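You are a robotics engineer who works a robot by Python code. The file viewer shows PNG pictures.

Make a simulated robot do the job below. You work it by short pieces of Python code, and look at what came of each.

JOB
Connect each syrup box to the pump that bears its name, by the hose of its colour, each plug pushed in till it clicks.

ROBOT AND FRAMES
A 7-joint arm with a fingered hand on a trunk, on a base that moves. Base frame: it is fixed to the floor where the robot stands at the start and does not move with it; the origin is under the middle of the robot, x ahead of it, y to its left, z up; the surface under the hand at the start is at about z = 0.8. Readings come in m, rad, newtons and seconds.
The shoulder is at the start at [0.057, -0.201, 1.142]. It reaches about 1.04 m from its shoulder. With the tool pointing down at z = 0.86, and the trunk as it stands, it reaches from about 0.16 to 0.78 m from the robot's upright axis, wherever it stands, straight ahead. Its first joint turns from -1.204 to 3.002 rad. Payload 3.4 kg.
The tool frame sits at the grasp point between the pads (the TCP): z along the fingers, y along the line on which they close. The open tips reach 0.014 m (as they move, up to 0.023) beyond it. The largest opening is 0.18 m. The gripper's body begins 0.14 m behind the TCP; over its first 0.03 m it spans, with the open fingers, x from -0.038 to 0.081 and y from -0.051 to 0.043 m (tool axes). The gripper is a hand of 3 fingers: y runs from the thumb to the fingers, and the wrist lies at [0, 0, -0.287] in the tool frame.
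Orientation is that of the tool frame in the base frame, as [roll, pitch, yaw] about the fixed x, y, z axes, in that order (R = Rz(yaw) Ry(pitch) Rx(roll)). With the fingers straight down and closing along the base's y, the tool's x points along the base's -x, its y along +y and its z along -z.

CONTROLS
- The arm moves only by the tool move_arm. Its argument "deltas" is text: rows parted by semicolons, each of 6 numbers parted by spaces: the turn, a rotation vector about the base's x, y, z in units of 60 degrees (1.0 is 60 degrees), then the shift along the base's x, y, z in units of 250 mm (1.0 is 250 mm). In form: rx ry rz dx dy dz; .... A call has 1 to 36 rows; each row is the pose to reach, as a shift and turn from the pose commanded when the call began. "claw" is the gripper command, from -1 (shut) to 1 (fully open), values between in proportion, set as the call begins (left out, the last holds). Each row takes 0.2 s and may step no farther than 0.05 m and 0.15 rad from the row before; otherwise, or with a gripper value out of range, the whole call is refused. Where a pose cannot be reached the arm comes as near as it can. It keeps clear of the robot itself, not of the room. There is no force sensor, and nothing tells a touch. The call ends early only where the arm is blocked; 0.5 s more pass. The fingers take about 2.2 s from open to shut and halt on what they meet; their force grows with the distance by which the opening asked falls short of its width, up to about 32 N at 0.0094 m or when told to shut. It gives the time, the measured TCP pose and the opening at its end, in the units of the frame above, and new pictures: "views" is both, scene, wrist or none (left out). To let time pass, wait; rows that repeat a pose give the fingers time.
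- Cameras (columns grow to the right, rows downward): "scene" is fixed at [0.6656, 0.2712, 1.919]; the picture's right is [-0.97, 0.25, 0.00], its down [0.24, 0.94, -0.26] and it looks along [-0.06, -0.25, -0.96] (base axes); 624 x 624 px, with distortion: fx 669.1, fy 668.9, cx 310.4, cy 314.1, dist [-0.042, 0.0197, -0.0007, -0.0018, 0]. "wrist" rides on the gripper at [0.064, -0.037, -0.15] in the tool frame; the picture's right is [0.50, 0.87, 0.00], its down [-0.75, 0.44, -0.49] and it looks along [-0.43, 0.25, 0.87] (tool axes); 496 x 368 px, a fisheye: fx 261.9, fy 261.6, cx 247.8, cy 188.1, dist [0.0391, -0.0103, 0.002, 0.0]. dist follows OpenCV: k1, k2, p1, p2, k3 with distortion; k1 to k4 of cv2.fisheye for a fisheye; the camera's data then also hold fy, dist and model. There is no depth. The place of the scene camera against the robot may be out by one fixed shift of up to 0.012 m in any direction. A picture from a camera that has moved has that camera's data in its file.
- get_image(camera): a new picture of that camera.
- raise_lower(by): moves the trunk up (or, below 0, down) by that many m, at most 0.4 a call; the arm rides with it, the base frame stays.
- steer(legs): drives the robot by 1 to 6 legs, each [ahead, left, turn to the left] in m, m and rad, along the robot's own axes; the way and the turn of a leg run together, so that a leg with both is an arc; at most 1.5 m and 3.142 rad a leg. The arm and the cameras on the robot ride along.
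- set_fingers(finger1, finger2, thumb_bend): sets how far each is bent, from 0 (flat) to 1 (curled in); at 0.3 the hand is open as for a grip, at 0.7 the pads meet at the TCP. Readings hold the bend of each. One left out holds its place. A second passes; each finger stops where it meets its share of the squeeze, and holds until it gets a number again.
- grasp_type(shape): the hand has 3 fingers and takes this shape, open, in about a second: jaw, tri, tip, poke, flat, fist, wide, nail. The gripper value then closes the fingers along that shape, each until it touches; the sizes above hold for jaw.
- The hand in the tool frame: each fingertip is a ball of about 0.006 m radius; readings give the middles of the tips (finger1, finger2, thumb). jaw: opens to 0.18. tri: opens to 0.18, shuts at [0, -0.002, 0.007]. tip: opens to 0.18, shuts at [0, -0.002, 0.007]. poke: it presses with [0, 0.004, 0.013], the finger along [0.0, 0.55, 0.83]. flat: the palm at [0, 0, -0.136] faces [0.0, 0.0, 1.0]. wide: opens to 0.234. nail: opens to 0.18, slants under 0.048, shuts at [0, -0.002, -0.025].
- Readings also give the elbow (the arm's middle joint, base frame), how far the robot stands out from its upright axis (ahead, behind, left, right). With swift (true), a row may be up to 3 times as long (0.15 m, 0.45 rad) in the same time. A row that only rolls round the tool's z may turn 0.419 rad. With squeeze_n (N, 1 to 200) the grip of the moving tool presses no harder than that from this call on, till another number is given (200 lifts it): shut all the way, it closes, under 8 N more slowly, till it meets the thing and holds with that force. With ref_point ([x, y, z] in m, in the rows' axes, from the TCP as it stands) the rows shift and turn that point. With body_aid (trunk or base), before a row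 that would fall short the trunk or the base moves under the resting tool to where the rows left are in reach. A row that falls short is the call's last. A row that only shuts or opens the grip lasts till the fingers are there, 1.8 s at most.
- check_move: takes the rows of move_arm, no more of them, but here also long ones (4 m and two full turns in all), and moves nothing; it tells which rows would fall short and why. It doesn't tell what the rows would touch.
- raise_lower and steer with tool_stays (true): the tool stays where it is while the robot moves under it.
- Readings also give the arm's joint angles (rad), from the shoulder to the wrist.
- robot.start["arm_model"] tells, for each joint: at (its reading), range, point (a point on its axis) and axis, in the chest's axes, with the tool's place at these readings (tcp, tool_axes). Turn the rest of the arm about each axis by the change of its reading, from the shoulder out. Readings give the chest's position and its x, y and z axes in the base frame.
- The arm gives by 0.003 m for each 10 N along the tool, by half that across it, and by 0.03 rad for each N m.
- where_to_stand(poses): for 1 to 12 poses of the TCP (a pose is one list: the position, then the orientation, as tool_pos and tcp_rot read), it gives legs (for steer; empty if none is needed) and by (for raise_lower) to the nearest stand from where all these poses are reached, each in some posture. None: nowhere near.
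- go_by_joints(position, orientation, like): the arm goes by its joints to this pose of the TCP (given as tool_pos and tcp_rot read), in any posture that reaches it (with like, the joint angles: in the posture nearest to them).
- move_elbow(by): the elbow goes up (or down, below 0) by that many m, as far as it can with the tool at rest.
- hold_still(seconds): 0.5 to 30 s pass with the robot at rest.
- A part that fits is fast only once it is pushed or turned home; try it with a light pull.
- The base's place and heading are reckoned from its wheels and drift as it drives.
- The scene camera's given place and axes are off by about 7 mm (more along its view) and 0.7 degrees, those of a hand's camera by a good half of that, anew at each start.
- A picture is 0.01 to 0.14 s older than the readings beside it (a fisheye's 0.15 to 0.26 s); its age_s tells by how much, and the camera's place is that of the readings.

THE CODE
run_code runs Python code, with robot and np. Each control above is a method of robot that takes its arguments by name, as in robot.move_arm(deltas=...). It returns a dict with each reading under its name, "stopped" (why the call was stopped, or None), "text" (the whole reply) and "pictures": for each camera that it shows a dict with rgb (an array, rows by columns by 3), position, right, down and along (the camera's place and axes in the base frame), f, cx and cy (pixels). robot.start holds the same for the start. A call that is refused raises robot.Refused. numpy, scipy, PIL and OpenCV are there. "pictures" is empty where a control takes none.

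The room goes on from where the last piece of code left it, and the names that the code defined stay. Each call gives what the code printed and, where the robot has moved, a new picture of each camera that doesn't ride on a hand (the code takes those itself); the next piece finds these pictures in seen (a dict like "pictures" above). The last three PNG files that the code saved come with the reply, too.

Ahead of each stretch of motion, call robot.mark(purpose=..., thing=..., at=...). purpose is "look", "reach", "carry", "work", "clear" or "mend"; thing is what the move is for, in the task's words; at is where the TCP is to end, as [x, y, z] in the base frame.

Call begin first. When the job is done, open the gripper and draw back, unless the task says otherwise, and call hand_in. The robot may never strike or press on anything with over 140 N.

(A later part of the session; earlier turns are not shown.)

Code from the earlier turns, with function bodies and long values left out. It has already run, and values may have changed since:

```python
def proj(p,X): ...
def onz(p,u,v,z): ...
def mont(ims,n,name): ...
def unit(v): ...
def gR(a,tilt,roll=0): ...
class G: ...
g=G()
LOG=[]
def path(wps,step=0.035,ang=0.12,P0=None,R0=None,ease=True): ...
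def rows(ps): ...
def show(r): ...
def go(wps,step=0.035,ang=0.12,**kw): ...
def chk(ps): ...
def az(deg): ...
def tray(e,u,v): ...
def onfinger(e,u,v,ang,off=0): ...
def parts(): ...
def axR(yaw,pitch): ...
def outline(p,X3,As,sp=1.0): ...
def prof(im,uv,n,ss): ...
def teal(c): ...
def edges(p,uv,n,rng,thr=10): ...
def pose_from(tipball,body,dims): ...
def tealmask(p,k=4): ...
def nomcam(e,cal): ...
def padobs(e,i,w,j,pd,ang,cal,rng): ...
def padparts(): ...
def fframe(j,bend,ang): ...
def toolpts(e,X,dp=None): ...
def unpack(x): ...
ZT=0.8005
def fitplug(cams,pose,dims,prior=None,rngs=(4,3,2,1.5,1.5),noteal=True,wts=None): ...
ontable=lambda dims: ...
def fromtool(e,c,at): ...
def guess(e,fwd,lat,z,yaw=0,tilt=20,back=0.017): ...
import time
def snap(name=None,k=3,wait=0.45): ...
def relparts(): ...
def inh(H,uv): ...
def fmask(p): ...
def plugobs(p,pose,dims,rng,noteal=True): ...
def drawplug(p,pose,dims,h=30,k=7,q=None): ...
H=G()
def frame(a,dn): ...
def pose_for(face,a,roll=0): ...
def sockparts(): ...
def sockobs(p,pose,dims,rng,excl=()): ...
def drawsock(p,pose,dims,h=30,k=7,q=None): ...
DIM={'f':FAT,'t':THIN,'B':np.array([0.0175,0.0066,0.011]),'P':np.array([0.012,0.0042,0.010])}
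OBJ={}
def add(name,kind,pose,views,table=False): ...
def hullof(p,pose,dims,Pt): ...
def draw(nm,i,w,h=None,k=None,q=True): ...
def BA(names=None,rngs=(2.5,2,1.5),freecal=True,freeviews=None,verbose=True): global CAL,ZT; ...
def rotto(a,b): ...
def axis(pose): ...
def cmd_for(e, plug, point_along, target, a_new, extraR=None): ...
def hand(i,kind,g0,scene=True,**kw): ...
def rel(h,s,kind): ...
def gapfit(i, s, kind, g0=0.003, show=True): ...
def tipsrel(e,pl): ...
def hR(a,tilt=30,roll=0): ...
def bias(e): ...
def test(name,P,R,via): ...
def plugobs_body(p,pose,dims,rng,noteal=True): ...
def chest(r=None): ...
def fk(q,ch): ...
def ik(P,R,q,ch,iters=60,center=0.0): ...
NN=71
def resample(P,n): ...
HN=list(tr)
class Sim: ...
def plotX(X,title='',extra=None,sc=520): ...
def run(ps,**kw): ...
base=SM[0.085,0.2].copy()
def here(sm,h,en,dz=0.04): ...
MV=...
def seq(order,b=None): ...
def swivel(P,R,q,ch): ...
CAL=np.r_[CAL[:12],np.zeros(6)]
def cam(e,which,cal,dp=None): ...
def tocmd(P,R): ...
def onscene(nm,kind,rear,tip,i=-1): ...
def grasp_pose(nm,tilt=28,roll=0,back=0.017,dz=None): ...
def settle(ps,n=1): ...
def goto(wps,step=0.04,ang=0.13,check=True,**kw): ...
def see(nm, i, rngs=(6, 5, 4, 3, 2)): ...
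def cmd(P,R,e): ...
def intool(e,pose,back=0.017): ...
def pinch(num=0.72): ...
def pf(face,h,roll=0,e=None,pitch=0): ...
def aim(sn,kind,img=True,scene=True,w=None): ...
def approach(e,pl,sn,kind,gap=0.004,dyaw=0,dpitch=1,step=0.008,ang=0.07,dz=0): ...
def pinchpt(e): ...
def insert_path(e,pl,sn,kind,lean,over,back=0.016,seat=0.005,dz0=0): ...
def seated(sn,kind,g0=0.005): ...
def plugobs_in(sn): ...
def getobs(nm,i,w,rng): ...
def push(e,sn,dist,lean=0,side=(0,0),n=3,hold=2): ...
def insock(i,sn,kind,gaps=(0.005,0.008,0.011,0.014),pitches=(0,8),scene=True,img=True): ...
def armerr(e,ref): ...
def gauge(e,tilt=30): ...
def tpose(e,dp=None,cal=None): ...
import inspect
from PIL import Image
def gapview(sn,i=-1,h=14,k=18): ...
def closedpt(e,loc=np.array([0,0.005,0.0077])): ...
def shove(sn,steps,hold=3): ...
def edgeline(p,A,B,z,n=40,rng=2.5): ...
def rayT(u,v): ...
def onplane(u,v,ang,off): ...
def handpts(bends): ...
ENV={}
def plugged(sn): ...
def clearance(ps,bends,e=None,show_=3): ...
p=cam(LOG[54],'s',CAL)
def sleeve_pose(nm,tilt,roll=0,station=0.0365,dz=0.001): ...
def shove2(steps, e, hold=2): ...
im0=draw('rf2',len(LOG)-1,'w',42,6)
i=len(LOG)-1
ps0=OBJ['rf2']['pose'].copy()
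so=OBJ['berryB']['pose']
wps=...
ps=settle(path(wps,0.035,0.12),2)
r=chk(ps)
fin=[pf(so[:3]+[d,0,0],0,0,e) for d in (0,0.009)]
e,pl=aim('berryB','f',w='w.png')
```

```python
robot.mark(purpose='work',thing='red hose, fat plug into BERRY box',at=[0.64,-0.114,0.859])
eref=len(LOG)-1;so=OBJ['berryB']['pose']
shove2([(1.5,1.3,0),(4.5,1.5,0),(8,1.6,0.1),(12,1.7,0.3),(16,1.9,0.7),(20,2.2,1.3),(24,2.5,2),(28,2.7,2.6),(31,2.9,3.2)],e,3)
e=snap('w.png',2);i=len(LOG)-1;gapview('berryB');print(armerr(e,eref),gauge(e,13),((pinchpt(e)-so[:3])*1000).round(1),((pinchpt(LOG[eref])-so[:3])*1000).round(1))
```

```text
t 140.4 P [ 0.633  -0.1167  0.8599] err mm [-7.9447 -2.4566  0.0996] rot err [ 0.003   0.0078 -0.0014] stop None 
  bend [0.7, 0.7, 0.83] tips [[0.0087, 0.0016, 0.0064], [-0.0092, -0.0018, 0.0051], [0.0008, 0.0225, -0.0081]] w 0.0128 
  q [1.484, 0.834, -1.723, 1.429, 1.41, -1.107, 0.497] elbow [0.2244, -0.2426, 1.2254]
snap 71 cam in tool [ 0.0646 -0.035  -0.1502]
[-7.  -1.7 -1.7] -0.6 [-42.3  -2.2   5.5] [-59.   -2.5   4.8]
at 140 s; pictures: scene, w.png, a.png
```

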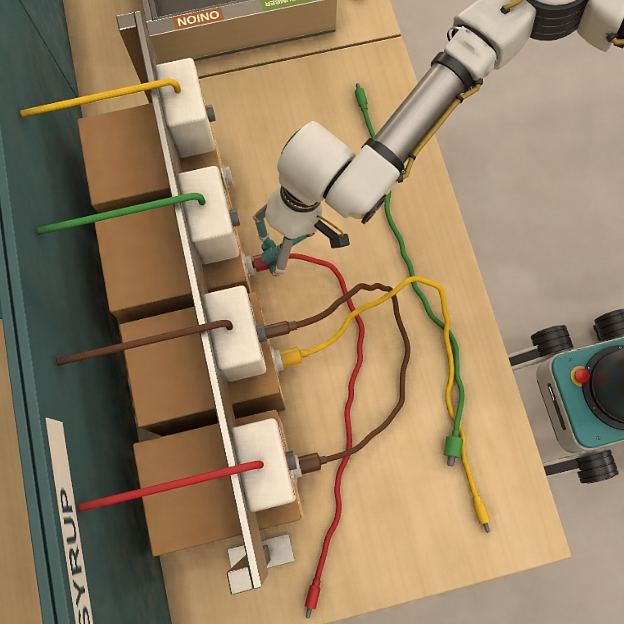

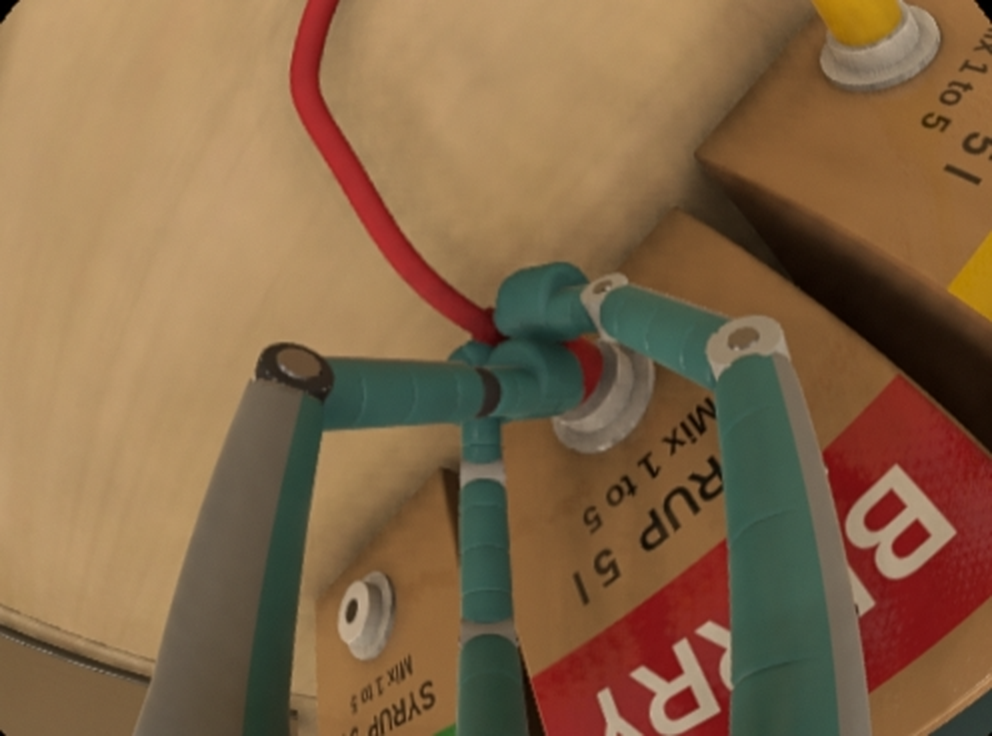

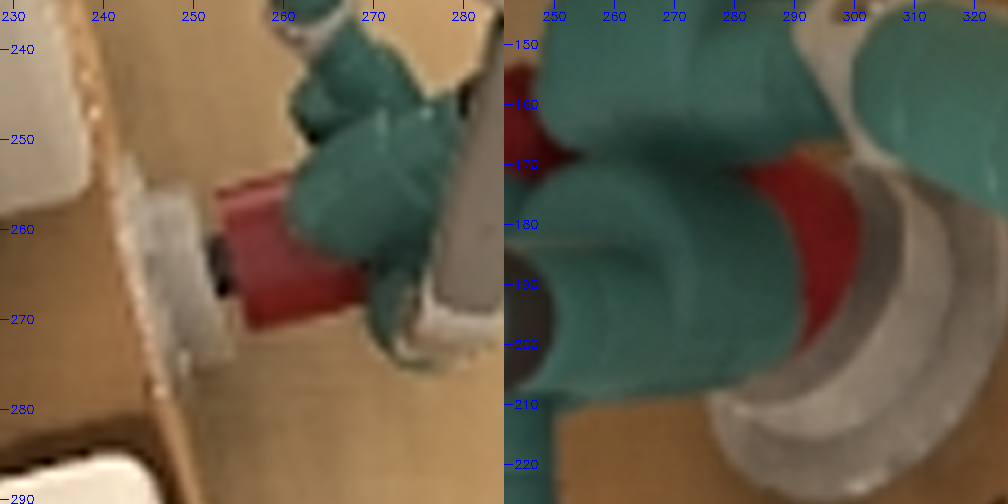

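```python
pl=insock(i,'berryB','f',gaps=(0.003,0.005),pitches=(-3,0,3))
print(((pinchpt(e)-so[:3])*1000).round(1), (e['dp'][3:]*1000).round(1))
```

```text
score 62
face [-4.  -0.7  0.2] pin ball [ 7.1 -0.7  0.1] tip gap -13.1 yaw,pitch [ 0.1 -0.5]
tips in plug frame mm [[-37.8, 8.1, 5.1], [-38.7, -10.2, 5.4], [-20.1, 2.6, 24.2]] radial [ 9.5 11.5 24.4]
in tool: fwd 0.0191 lat 0.0024 z 0.0160 | yaw 8.7 tilt 14.2
[-42.2  -1.9   5.7] [0.1 0.3 0.2]
at 140 s; pictures: a.png
```

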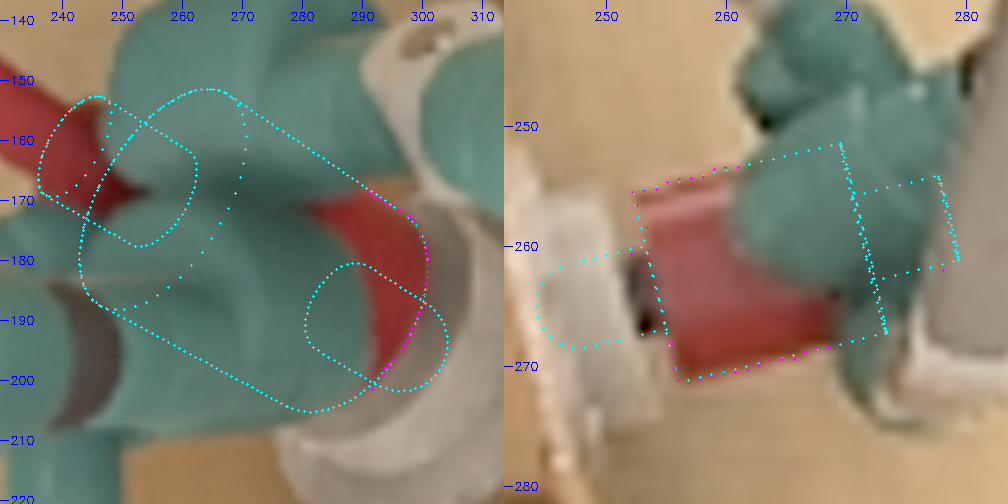

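```python
shove2([(2,0.4,0.3),(4,0.7,0.6),(6,1,0.9)],e,3)
e=snap('w.png',2);i=len(LOG)-1;gapview('berryB');print(armerr(e,eref),gauge(e,13),((pinchpt(e)-so[:3])*1000).round(1))
```

```text
t 141.7 P [ 0.6389 -0.1168  0.8598] err mm [-8.0447 -3.5566 -0.9004] rot err [ 0.0015  0.0106 -0.0034] stop None 
  bend [0.7, 0.7, 0.83] tips [[0.0089, 0.0009, 0.005], [-0.0091, -0.0029, 0.0056], [0.0008, 0.0225, -0.0081]] w 0.0138 
  q [1.482, 0.817, -1.719, 1.4, 1.419, -1.112, 0.483] elbow [0.2271, -0.2331, 1.2229]
snap 72 cam in tool [ 0.0639 -0.0363 -0.1507]
[-7.8 -3.  -2.8] 2.8 [-38.1  -2.4   5.5]
at 142 s; pictures: scene, w.png, a.png
```

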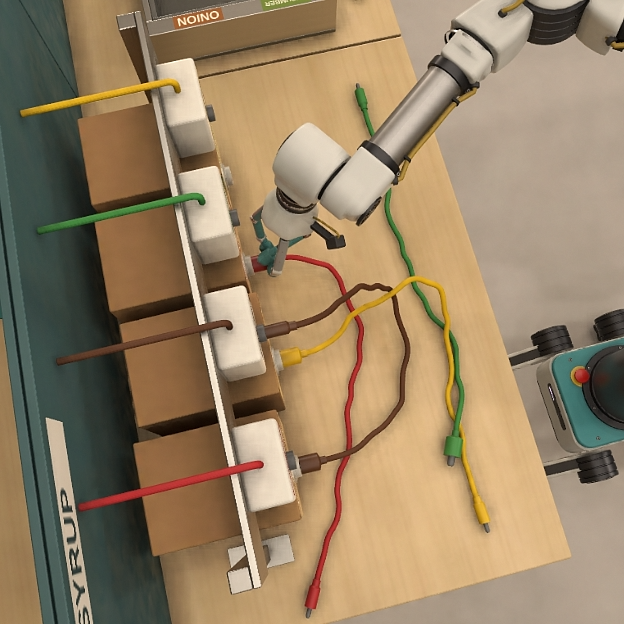

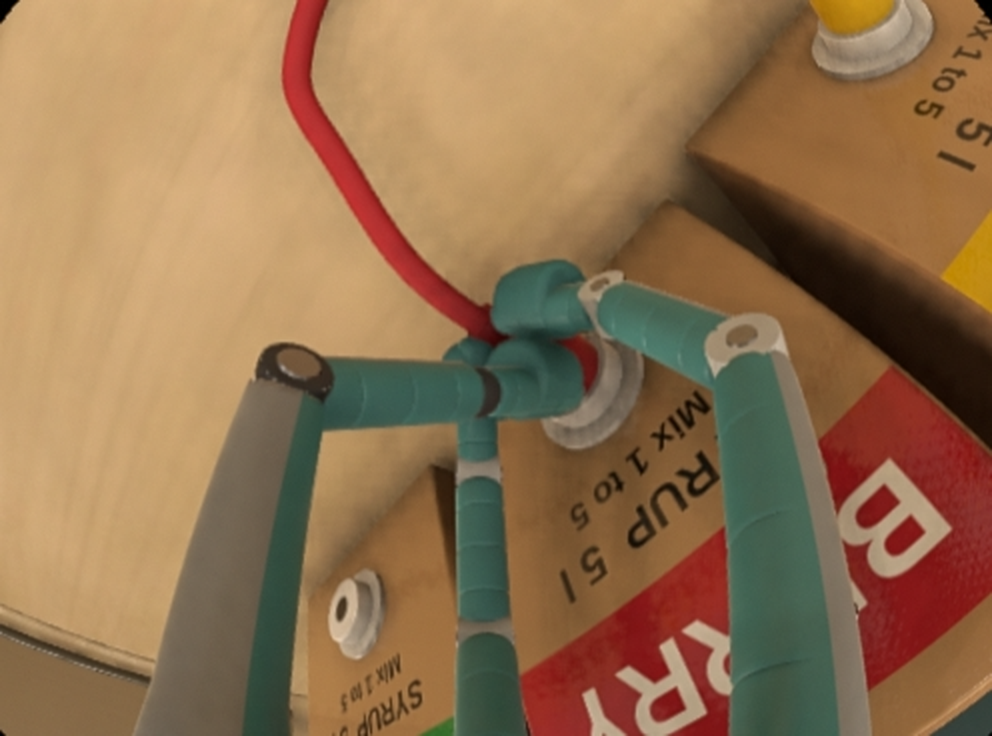

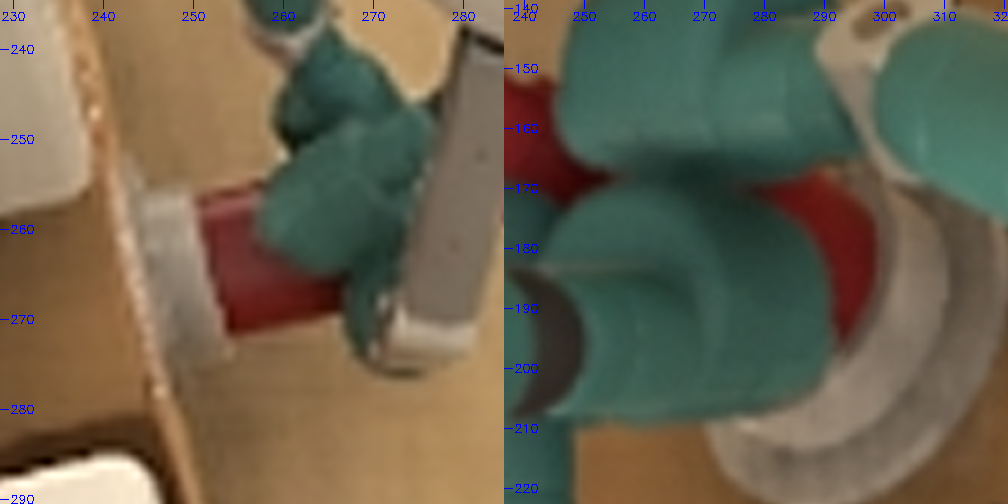

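```python
robot.mark(purpose='work',thing='light pull on red plug in BERRY box',at=[0.627,-0.116,0.857])
shove2([(-6,-0.8,-1.2),(-12,-1.7,-2.5),(-17,-2.3,-3.6),(-20.5,-2.5,-4)],e,2)
e=snap('w.png',2);i=len(LOG)-1;gapview('berryB');print(armerr(e,eref),gauge(e,13),((pinchpt(e)-so[:3])*1000).round(1))
```

```text
t 143.0 P [ 0.6273 -0.1152  0.8599] err mm [0.8553 0.5434 3.1996] rot err [ 0.005  -0.0051 -0.0015] stop None 
  bend [0.68, 0.67, 0.83] tips [[0.0072, 0.0103, 0.007], [-0.0101, 0.0071, 0.0063], [0.0008, 0.0225, -0.0081]] w 0.0068 
  q [1.475, 0.867, -1.717, 1.487, 1.379, -1.096, 0.527] elbow [0.2152, -0.2516, 1.2197]
snap 73 cam in tool [ 0.0622 -0.0363 -0.1491]
[1.6 0.3 0.7] -32.9 [-39.3  -1.5   6.1]
at 143 s; pictures: scene, w.png, a.png
```

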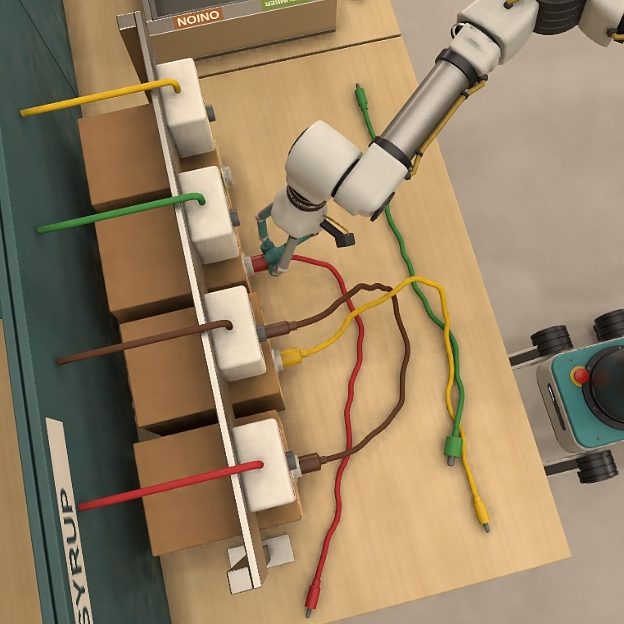

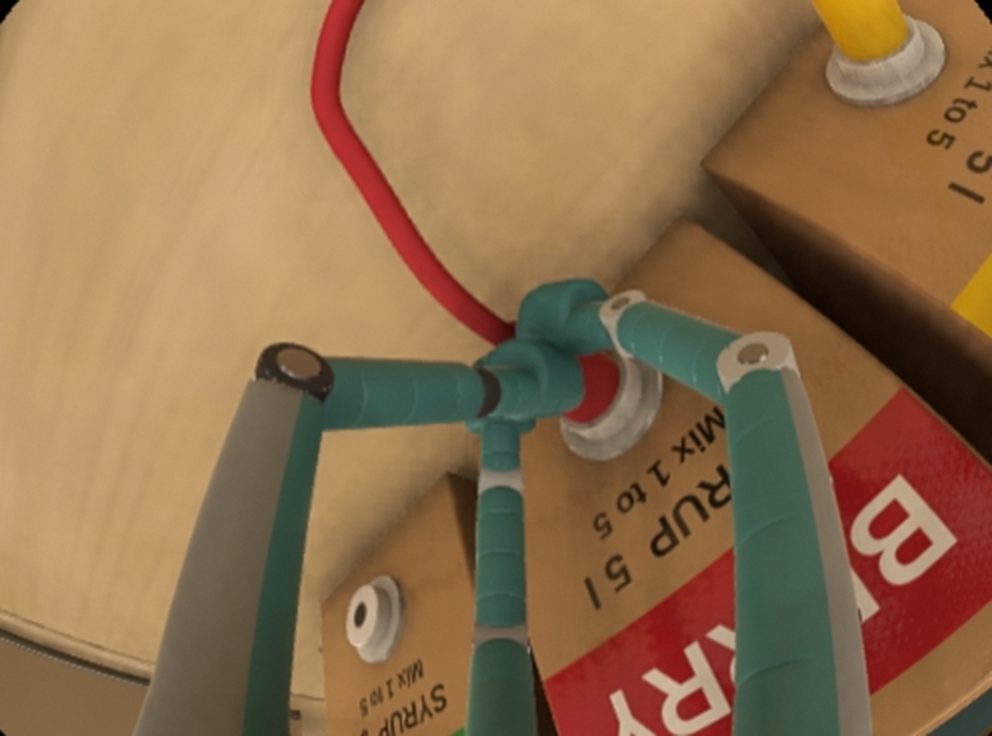

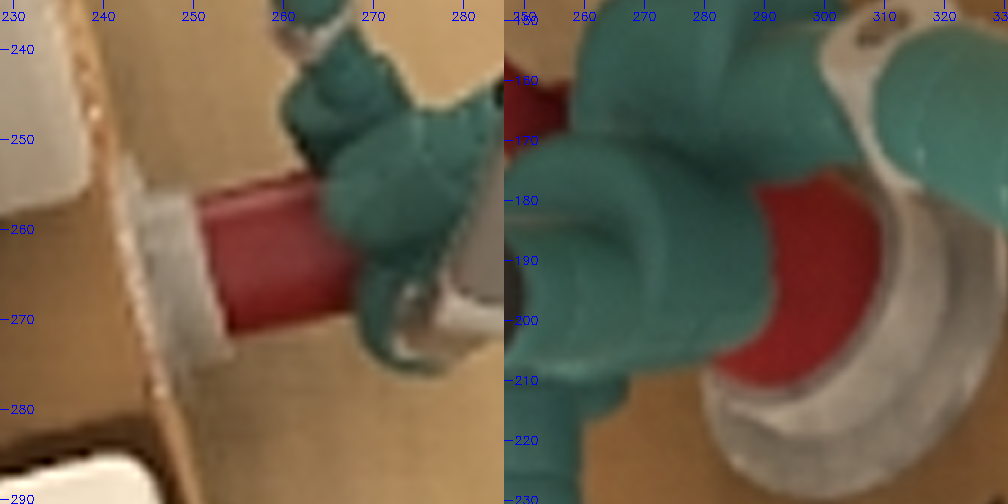

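```python
plugged('berryB')
onscene('rt2','t',(315.5,584),(309,617),73)
pp,_=fitplug([cam(LOG[73],'s',CAL)],OBJ['rt2']['pose'],DIM['t'],ontable(DIM['t']),rngs=(3,2,1.5));OBJ['rt2']['pose']=pp
Image.fromarray(LOG[73]['s']['rgb'][200:624,200:560]).resize((1080,1272),Image.BICUBIC).save('s.png')
mont([draw('rt2',73,'s',24,10)],1,'a.png')
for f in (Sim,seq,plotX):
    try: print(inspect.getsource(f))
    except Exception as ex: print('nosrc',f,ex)
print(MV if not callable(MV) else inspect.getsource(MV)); print(type(base))
```

```text
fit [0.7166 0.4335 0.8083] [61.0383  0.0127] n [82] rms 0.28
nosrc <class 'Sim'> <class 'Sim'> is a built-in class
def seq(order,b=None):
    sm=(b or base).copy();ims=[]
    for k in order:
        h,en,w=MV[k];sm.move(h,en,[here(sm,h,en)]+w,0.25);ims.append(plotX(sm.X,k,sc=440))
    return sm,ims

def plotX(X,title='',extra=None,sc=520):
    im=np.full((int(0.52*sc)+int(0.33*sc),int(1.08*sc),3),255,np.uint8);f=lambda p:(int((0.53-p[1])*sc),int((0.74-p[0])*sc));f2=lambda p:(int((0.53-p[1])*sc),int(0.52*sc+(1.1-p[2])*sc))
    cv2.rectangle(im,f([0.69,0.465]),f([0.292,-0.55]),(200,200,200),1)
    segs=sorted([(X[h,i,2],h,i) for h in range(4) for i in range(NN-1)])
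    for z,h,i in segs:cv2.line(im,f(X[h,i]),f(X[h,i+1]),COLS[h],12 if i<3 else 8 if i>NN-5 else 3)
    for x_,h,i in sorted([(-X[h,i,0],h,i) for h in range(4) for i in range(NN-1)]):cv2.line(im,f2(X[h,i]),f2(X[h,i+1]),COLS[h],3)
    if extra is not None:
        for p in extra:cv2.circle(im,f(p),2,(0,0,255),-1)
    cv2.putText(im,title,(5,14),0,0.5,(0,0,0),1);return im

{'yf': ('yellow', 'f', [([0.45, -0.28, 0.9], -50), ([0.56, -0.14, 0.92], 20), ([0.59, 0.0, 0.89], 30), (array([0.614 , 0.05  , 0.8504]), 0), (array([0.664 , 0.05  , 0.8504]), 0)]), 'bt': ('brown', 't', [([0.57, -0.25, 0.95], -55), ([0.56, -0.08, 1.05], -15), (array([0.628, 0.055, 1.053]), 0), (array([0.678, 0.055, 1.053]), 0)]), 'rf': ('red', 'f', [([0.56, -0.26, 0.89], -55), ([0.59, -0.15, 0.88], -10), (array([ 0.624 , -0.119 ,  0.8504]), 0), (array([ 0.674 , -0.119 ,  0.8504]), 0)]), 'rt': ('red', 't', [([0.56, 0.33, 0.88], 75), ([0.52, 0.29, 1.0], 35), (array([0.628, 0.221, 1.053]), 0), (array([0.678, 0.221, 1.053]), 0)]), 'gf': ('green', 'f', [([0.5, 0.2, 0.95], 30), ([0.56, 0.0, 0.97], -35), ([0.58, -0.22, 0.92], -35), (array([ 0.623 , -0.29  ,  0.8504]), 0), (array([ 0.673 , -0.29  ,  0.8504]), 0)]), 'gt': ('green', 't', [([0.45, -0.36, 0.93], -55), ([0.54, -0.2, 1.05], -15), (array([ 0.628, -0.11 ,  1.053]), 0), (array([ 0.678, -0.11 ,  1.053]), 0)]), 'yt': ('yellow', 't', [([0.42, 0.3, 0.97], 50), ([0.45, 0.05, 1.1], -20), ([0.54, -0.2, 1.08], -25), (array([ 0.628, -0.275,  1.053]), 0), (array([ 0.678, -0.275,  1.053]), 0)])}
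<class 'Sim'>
at 143 s; pictures: s.png, a.png
```

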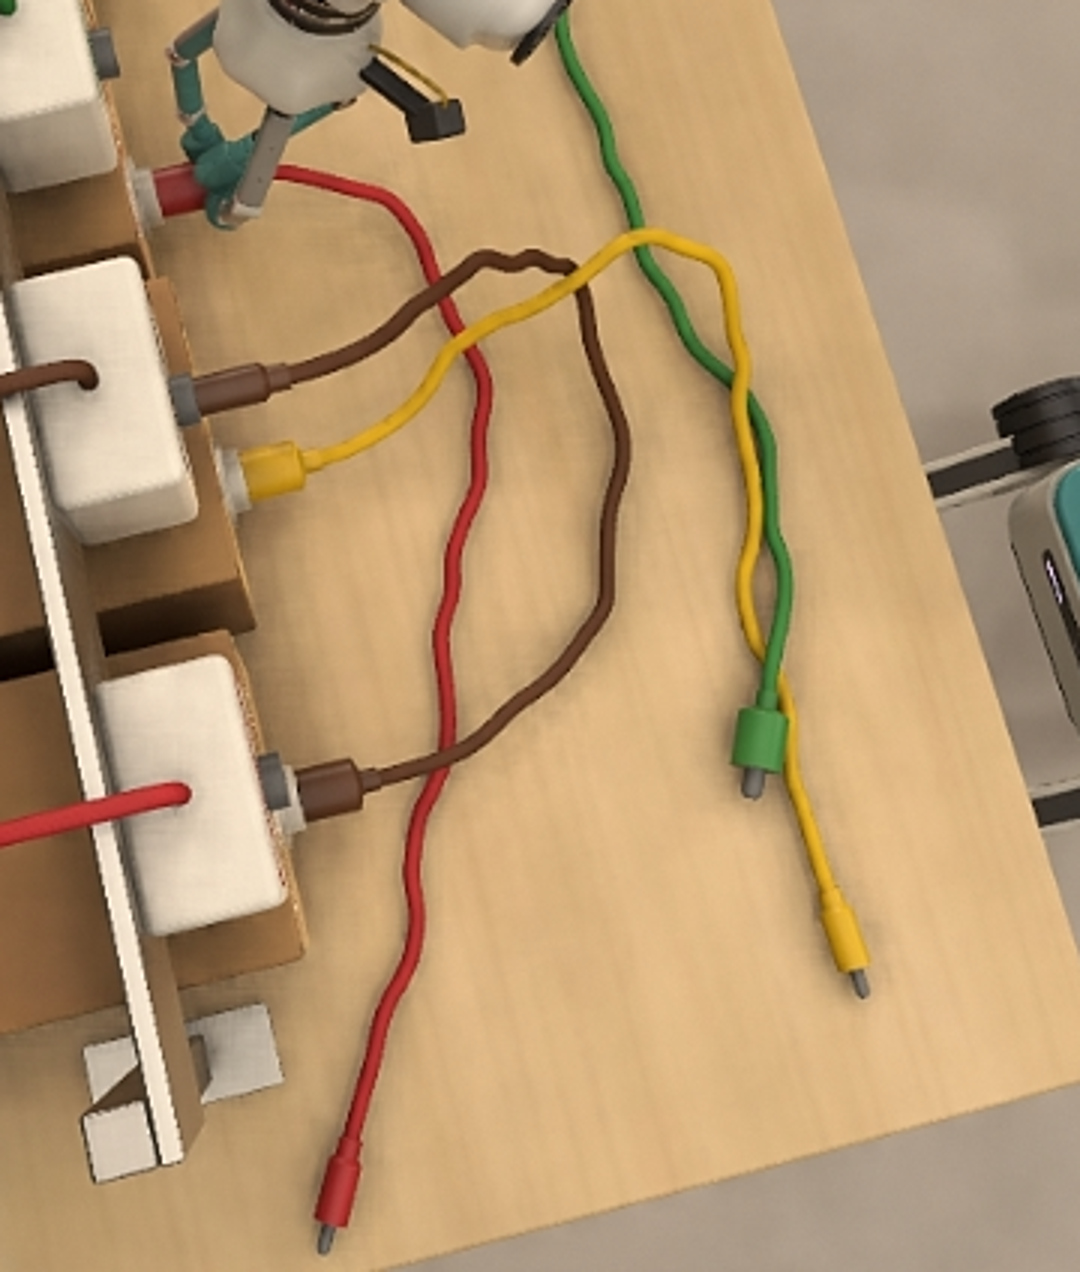

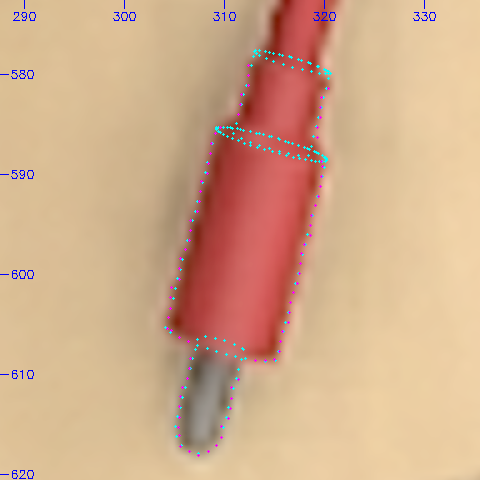

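```python
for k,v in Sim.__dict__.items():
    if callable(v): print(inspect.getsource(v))
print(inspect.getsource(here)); print({k:(getattr(v,'shape',v)) for k,v in base.__dict__.items()}, NN)
p=cam(LOG[73],'s',CAL)
for q in [(265,1007),(282,1083),(85,1045)]: print('foot',onz(p,200+q[0]/3,200+q[1]/3,ZT+0.004).round(3))
```

```text
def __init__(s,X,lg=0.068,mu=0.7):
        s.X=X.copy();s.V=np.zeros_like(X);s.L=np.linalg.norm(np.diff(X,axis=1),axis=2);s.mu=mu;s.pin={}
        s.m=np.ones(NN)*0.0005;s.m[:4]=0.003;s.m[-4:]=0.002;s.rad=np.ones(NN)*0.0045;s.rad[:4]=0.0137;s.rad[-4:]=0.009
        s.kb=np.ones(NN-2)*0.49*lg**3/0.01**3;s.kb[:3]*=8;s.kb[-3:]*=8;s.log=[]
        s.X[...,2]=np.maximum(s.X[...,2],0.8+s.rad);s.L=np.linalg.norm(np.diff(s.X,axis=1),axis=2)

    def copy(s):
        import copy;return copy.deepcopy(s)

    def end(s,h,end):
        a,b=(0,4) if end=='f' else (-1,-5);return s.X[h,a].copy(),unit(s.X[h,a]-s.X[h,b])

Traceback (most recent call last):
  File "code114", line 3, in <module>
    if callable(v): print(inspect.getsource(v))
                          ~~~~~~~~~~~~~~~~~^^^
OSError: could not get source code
at 143 s; pictures: none, as the robot has not moved
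```

```python
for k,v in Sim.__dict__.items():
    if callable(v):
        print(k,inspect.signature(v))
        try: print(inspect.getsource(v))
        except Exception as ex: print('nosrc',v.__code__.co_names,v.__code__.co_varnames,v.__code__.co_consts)
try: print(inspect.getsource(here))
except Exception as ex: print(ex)
print({k:(getattr(v,'shape',v)) for k,v in base.__dict__.items() if k!='log'}, NN, base.L.sum(1))
print(base.X[:,[0,3,4,-5,-4,-1]].round(3))
p=cam(LOG[73],'s',CAL)
for q in [(265,1007),(282,1083),(85,1045)]: print('foot',onz(p,200+q[0]/3,200+q[1]/3,ZT+0.004).round(3))
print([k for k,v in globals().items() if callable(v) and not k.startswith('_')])
```

```text
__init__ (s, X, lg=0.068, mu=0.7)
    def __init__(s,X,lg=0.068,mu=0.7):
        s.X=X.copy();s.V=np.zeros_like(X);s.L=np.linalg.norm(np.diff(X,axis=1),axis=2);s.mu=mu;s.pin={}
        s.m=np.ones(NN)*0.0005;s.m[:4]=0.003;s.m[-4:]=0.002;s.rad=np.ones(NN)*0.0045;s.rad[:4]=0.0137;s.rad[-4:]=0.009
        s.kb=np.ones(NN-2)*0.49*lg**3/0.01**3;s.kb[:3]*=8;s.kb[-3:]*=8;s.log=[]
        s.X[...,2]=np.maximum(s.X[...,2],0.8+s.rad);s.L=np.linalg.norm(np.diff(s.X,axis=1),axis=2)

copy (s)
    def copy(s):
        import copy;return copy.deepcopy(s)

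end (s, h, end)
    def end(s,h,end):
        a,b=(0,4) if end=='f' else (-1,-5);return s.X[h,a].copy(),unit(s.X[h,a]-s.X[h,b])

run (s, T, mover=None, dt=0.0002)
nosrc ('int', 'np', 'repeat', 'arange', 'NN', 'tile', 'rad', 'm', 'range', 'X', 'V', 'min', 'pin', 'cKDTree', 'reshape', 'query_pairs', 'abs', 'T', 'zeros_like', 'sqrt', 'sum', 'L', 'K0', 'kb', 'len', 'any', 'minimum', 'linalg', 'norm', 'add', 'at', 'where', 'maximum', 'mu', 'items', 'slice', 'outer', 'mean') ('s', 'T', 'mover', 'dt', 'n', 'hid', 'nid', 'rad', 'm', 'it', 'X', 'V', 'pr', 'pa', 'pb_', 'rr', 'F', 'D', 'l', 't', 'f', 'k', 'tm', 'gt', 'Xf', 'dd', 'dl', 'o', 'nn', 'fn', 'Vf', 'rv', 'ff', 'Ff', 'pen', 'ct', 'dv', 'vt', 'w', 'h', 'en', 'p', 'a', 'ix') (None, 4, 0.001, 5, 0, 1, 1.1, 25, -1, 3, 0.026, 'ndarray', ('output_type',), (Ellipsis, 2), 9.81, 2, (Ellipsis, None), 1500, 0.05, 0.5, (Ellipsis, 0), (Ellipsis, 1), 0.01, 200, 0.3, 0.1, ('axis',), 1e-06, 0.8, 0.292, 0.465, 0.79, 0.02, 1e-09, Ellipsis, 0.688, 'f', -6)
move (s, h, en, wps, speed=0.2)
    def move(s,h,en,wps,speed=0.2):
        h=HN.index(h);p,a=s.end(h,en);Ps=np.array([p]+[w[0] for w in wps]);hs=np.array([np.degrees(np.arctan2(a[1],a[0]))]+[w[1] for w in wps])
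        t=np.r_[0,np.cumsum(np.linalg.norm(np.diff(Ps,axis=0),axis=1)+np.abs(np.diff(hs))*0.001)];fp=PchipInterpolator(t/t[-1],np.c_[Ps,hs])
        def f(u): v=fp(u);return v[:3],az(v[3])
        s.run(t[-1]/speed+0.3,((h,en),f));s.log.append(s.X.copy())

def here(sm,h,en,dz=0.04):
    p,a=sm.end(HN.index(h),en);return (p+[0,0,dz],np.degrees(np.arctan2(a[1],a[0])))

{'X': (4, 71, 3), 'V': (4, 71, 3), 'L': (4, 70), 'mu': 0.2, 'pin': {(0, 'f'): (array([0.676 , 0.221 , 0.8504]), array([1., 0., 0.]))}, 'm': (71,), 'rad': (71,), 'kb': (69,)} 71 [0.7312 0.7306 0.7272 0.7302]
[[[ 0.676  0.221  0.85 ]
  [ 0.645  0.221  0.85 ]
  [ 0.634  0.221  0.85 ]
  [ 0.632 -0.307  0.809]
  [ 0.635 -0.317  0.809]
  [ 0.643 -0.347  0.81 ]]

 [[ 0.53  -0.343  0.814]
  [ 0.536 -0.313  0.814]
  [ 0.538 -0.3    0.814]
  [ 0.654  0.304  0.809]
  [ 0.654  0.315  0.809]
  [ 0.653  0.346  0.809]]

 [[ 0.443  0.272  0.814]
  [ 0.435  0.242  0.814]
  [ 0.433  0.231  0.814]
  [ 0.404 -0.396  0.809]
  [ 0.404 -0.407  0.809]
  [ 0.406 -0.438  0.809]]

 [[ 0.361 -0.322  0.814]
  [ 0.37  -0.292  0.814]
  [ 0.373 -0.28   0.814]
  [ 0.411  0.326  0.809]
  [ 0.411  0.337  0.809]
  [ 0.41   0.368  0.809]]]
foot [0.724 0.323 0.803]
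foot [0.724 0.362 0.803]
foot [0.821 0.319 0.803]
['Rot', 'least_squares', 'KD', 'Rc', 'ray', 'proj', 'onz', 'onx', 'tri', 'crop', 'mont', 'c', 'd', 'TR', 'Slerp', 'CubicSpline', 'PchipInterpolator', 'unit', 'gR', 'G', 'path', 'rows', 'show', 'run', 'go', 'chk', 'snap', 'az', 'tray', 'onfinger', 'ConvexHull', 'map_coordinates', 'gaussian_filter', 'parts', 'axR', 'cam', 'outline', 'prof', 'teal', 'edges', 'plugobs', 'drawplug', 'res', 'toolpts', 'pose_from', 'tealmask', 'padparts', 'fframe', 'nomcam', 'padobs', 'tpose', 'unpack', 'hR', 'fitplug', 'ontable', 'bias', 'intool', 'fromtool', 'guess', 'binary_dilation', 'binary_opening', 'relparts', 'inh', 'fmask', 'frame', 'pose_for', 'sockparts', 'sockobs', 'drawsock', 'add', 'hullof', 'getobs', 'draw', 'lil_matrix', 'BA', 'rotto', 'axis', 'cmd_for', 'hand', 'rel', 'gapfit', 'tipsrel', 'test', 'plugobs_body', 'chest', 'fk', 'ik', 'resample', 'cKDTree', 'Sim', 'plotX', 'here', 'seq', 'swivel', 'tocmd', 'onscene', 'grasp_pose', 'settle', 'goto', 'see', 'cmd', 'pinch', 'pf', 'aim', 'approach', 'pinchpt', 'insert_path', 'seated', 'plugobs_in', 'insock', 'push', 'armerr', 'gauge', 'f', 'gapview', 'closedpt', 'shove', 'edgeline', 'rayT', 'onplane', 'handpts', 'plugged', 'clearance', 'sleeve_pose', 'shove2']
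at 143 s; pictures: none, as the robot has not moved
```

```python
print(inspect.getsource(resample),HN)
def seg_d(q,poly):
    A,B=poly[:-1],poly[1:];t=np.clip(((q-A)*(B-A)).sum(1)/((B-A)**2).sum(1),0,1);return np.linalg.norm(A+(B-A)*t[:,None]-q,axis=1).min()
ps_=cam(LOG[73],'s',CAL);pw=cam(LOG[65],'w',CAL)
c3=lambda q:(200+(q[0]+.5)/3-.5,200+(q[1]+.5)/3-.5)
wb=np.array([(495,320),(440,305),(380,288),(320,280),(260,282),(200,272),(180,245),(165,215),(165,185),(185,130),(210,65),(270,0)])/2
wy=np.array([(435,182),(400,172),(360,166),(310,178),(270,189),(210,186),(165,183),(100,188),(72,145),(90,85),(125,40),(148,0)])/2
def depth(q,poly):
    zs=np.arange(0.804,1.06,0.002);d=[seg_d(proj(pw,onz(ps_,*c3(q),z)),poly) for z in zs];k=int(np.argmin(d));return onz(ps_,*c3(q),zs[k]).round(3),round(d[k],1)
for q in [(290,375),(340,360),(380,340),(430,298),(480,257),(510,265),(530,258),(570,265),(583,290),(597,360)]: print('b',q,depth(q,wb))
for q in [(380,435),(455,345),(545,300),(600,260),(645,236),(690,245),(722,265),(738,350)]: print('y',q,depth(q,wy))
```

```text
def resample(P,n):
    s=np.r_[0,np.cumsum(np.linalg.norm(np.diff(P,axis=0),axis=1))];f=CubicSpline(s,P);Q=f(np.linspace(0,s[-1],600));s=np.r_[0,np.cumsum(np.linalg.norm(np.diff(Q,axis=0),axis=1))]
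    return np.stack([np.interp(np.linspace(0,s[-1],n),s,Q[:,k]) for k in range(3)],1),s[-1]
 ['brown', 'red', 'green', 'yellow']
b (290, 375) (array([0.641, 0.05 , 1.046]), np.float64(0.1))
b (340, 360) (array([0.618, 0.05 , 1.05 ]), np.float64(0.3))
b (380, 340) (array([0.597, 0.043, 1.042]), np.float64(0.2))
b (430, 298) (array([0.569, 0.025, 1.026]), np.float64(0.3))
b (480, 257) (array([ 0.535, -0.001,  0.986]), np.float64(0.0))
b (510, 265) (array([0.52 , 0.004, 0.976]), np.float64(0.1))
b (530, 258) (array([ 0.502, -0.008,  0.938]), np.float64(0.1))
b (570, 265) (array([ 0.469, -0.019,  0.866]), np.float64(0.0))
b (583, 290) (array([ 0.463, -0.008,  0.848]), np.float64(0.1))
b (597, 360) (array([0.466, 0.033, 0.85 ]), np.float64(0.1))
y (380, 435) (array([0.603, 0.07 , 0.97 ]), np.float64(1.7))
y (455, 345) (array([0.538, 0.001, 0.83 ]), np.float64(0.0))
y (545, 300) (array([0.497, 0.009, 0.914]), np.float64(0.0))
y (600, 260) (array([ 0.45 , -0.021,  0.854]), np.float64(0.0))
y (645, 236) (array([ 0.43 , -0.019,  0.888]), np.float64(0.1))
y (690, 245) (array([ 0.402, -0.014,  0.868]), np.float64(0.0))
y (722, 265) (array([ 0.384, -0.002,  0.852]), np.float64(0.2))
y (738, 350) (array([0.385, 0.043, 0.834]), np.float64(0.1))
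at 143 s; pictures: none, as the robot has not moved
```

```python
def P3(lst): return np.array([onz(ps_,*c3(q[:2]),q[2] if len(q)>2 else 0.8045) for q in lst])
def ends(pose,fwd=True):
    a=axis(pose);E=np.array([pose[:3]-a*d for d in (0,0.02,0.042)]);return E if fwd else E[::-1]
S=lambda n:OBJ[n]['pose']
onscene('gf2','f',(453.5,437),(451,465),73);OBJ['gf2']['pose'],_=fitplug([ps_],S('gf2'),DIM['f'],ontable(DIM['f']),rngs=(3,2,1.5))
onscene('yt2','t',(478.5,501),(488,531),73);OBJ['yt2']['pose'],_=fitplug([ps_],S('yt2'),DIM['t'],ontable(DIM['t']),rngs=(3,2,1.5))
onscene('gt2','t',(363.5,109),(358,84),73);OBJ['gt2']['pose'],_=fitplug([ps_],S('gt2'),DIM['t'],ontable(DIM['t']),rngs=(3,2,1.5))
mont([draw(n,73,'s',24,10) for n in ('gf2','yt2','gt2')],3,'a.png')
p41=cam(LOG[41],'s',CAL)
HB=np.vstack([ends(S('colaB')),P3([(450,757,.84),(500,720,.83),(560,670,.815),(603,610,.806),(610,520,.805),(622,450,.81),(597,360,.825),(583,290,.845),(570,265,.866),(530,258,.938),(510,265,.97),(480,257,.99),(430,298,1.026),(380,340,1.042)]),ends(S('colaP'),False)])
HR=np.vstack([ends(S('berryB')),P3([(330,183,.84),(385,195,.828),(415,235,.818),(440,300,.808),(470,350),(485,395),(478,480),(455,550),(442,640),(448,740),(420,825),(415,950),(390,1000),(368,1080)]),ends(S('rt2'),False)])
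HG=np.vstack([ends(S('gf2')),P3([(775,660,.814),(785,580,.808),(770,520),(765,430),(740,390),(700,355),(672,295),(640,250),(630,200),(600,120),(565,40)]),[onz(p41,u/2,v/2,.8045) for u,v in [(772,410),(775,375),(755,330),(748,270)]],ends(S('gt2'),False)])
HY=np.vstack([ends(S('lemonB')),P3([(380,435,.845),(420,400,.845),(455,345,.845),(490,325,.85),(545,300,.855),(585,274,.858),(645,236,.855),(690,245,.85),(722,265,.843),(738,350,.825),(740,410,.815),(752,510,.806),(745,600),(762,660),(785,690),(793,770)]),ends(S('yt2'),False)])
X=[];
for Hh in (HB,HR,HG,HY): Q,L=resample(Hh,NN);X.append(Q);print(round(L,3))
X=np.array(X);HOSE=X.copy()
b2=Sim(X,lg=0.085,mu=0.2)
for h,en,sn in [(0,'f','colaB'),(0,'t','colaP'),(1,'f','berryB'),(3,'f','lemonB')]: b2.pin[(h,en)]=(S(sn)[:3].copy(),np.array([1.,0,0]))
t0=time.time();b2.run(0.6);print(time.time()-t0)
mont([plotX(X,'traced'),plotX(b2.X,'relaxed')],2,'b.png')
```

```text
fit [0.4378 0.2659 0.8132] [63.7282  0.1391] n [80] rms 0.63
fit [0.4153 0.3788 0.8083] [92.3056  0.0093] n [79] rms 0.69
fit [ 0.4079 -0.4276  0.8083] [-91.3978  -0.0375] n [53] rms 0.27
0.75
0.721
0.721
0.719
2.003584623336792
at 143 s; pictures: a.png, b.png
```

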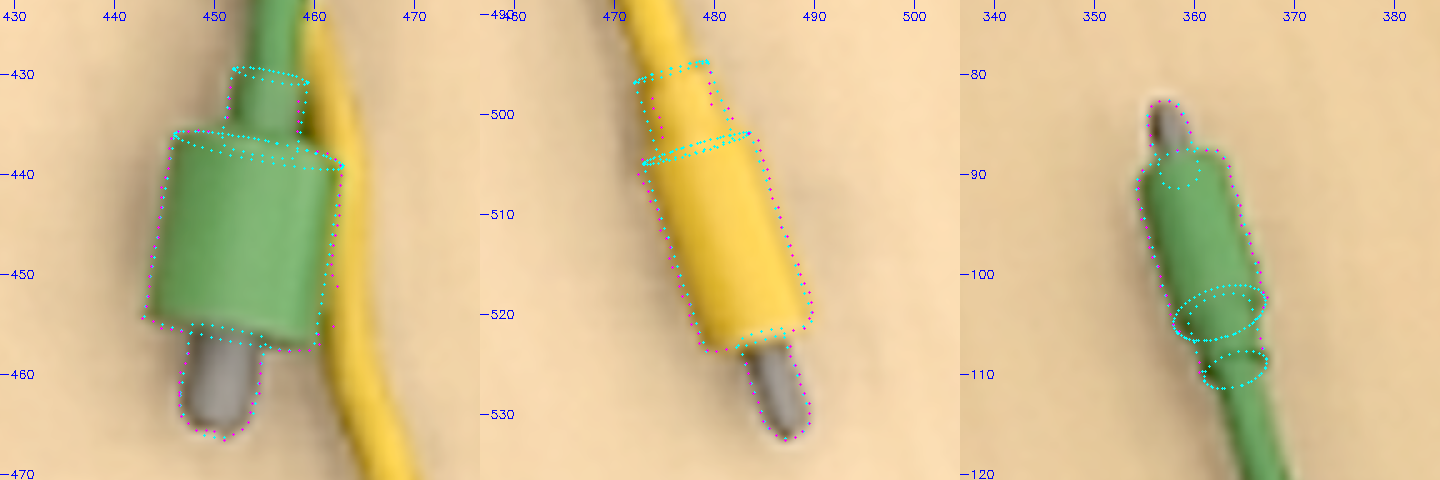

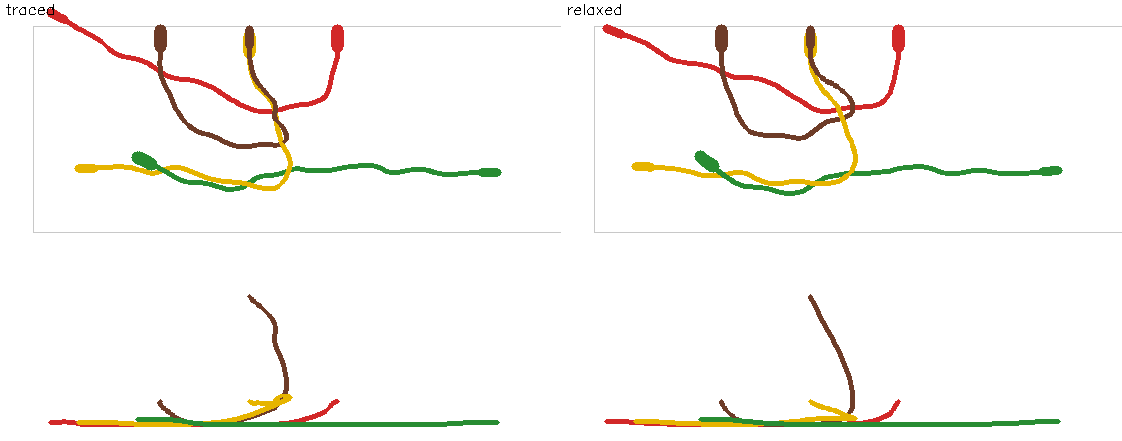

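```python
Sim.run.__defaults__=(None,0.00014)
b2=Sim(X,lg=0.105,mu=0.25)
for h,en,sn in [(0,'f','colaB'),(0,'t','colaP'),(1,'f','berryB'),(3,'f','lemonB')]: b2.pin[(h,en)]=(S(sn)[:3].copy(),np.array([1.,0,0]))
t0=time.time();b2.run(0.6);print(time.time()-t0,np.isfinite(b2.X).all())
MV['rt']=('red','t',[([0.62,0.385,0.89],60),([0.57,0.30,1.0],30),([0.635,0.222,1.05],0),([0.684,0.222,1.05],0)])
sm,ims=seq(['rt','gf'],b2);print(time.time()-t0)
mont([plotX(b2.X,'relaxed',sc=440)]+ims,3,'b.png')
```

```text
2.3532140254974365 True
26.889317512512207
at 143 s; pictures: b.png
```

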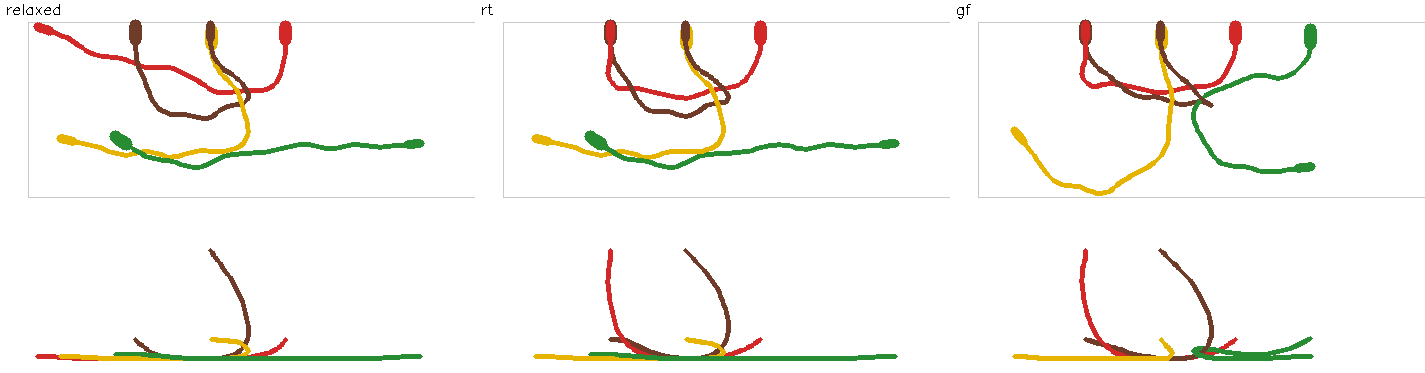

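```python
b3,_=seq(['rt'],b2)
fin=[([0.63,-0.29,0.849],0),([0.68,-0.29,0.849],0)]
opts={'A':[([0.44,0.25,0.93],50),([0.45,0.10,1.02],20),([0.46,-0.08,1.02],-5),([0.53,-0.24,0.94],-10)],
      'B':[([0.44,0.24,0.92],45),([0.46,0.10,0.99],0),([0.47,-0.08,0.99],-35),([0.54,-0.25,0.92],-30)]}
ims=[];res={}
for k,w in opts.items():
    sm=b3.copy();sm.move('green','f',[here(sm,'green','f')]+w[:3],0.25);ims.append(plotX(sm.X,k+' mid',sc=440))
    sm.move('green','f',w[3:]+fin,0.25);ims.append(plotX(sm.X,k,sc=440));res[k]=sm;print(k,sm.X[2,-1].round(3),sm.X[3,-1].round(3),sm.X[...,0].min().round(3))
mont(ims,2,'b.png')
```

```text
A [ 0.516 -0.37   0.81 ] [0.442 0.383 0.81 ] 0.302
B [ 0.381 -0.431  0.809] [0.443 0.383 0.81 ] 0.24
at 143 s; pictures: b.png
```

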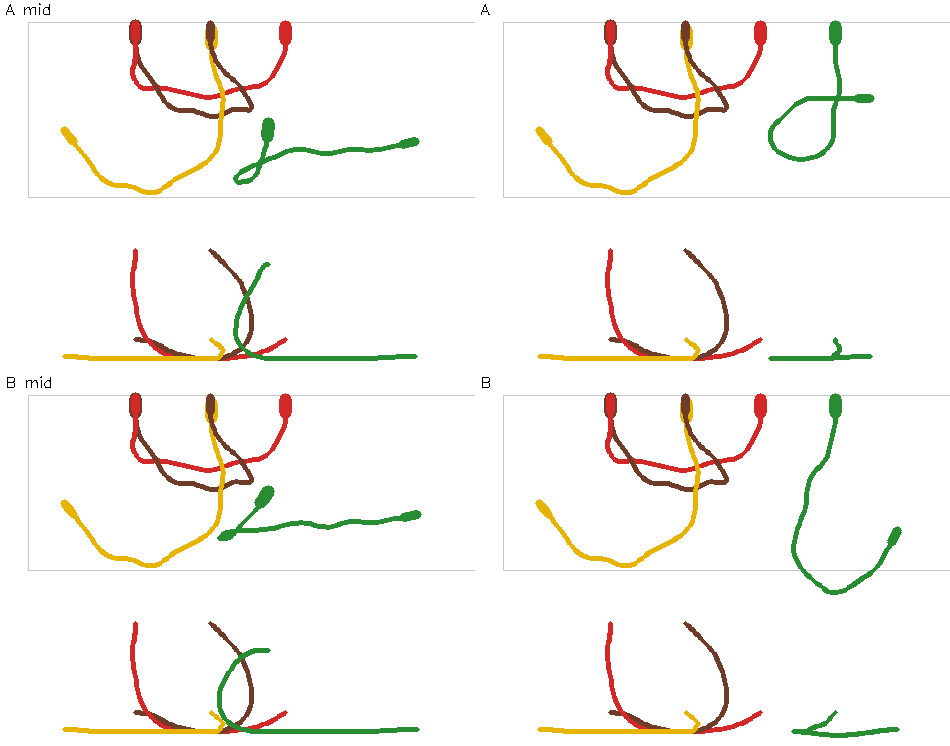

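```python
p=cam(LOG[73],'s',CAL)
for q in [(165,1162),(185,1158),(85,1117),(92,1182),(155,1168)]: print([onz(p,*c3(q),z).round(3).tolist() for z in (1.13,1.17)])
HP={n:HOSE[k] for k,n in enumerate(HN)}
def hoseclear(ps,bends,names,e=None):
    e=e or LOG[-1];Hs=handpts(bends);Pa,Ra=tpose(e);out={}
    for k,(P,R) in enumerate(ps):
        Xh=Hs[:,:3]@(Ra@e['cR'].T@R).T+P+(Pa-e['cP'])
        for n in names:
            d=np.linalg.norm(Xh[:,None]-HP[n][None],axis=2)-Hs[:,3:4]-0.005
            if n not in out or d.min()<out[n][0]: out[n]=(d.min(),k,int(d.min(1).argmin()))
    print('hoses',{n:(round(float(v[0])*1000),'row',v[1],'pt',v[2]) for n,v in out.items()})
ENV['foot']=([.724,.319,.8],[.821,.362,.806])
eF=LOG[70]
Pg,Rg=sleeve_pose('rt2',18,-9,dz=0.0);Pc,Rc_=cmd(Pg,Rg,eF);Ph=Pc-Rc_[:,2]*0.035
clearance([(Pc,Rc_)],(0.63,0.63,0.81),eF)
wps=[(g.P+[-0.012,-0.002,0.035],g.R),(np.array([0.50,-0.115,0.975]),hR(az(15),15,0)),(np.array([0.455,0.0,1.02]),hR(az(25),16,0)),(np.array([0.53,0.2,0.97]),hR(az(42),17,-4)),(np.array([0.635,0.35,0.895]),hR(az(57),18,-8)),(Ph,Rc_)]
ps=settle(path(wps,0.046,0.13),2);print(len(ps));clearance(ps,(0.63,0.63,0.81),eF);hoseclear(ps,(0.63,0.63,0.81),['brown','yellow'],eF);chk(ps);
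```

```text
[[0.76, 0.351, 1.13], [0.755, 0.347, 1.17]]
[[0.752, 0.351, 1.13], [0.748, 0.347, 1.17]]
[[0.785, 0.329, 1.13], [0.779, 0.326, 1.17]]
[[0.787, 0.351, 1.13], [0.782, 0.347, 1.17]]
[[0.764, 0.352, 1.13], [0.759, 0.348, 1.17]]
clear mm [('table', np.float64(0.9), 'row', 0, 'pt', 17), ('rack', np.float64(5.7), 'row', 0, 'pt', 23), ('foot', np.float64(29.0), 'row', 0, 'pt', 34), ('boxcolaB', np.float64(29.4), 'row', 0, 'pt', 54)]
24
clear mm [('plugberryB', np.float64(10.1), 'row', 0, 'pt', 35), ('rack', np.float64(10.6), 'row', 22, 'pt', 23), ('boxcolaB', np.float64(20.9), 'row', 18, 'pt', 26), ('berryB', np.float64(33.5), 'row', 0, 'pt', 34)]
hoses {'brown': (44, 'row', 9, 'pt', 29), 'yellow': (124, 'row', 0, 'pt', 11)}
every row is in reach
fingertips at the last pose, as now bent (base frame): [[0.68, 0.406, 0.841], [0.694, 0.395, 0.843], [0.688, 0.41, 0.86]]
at 143 s; pictures: scene
```

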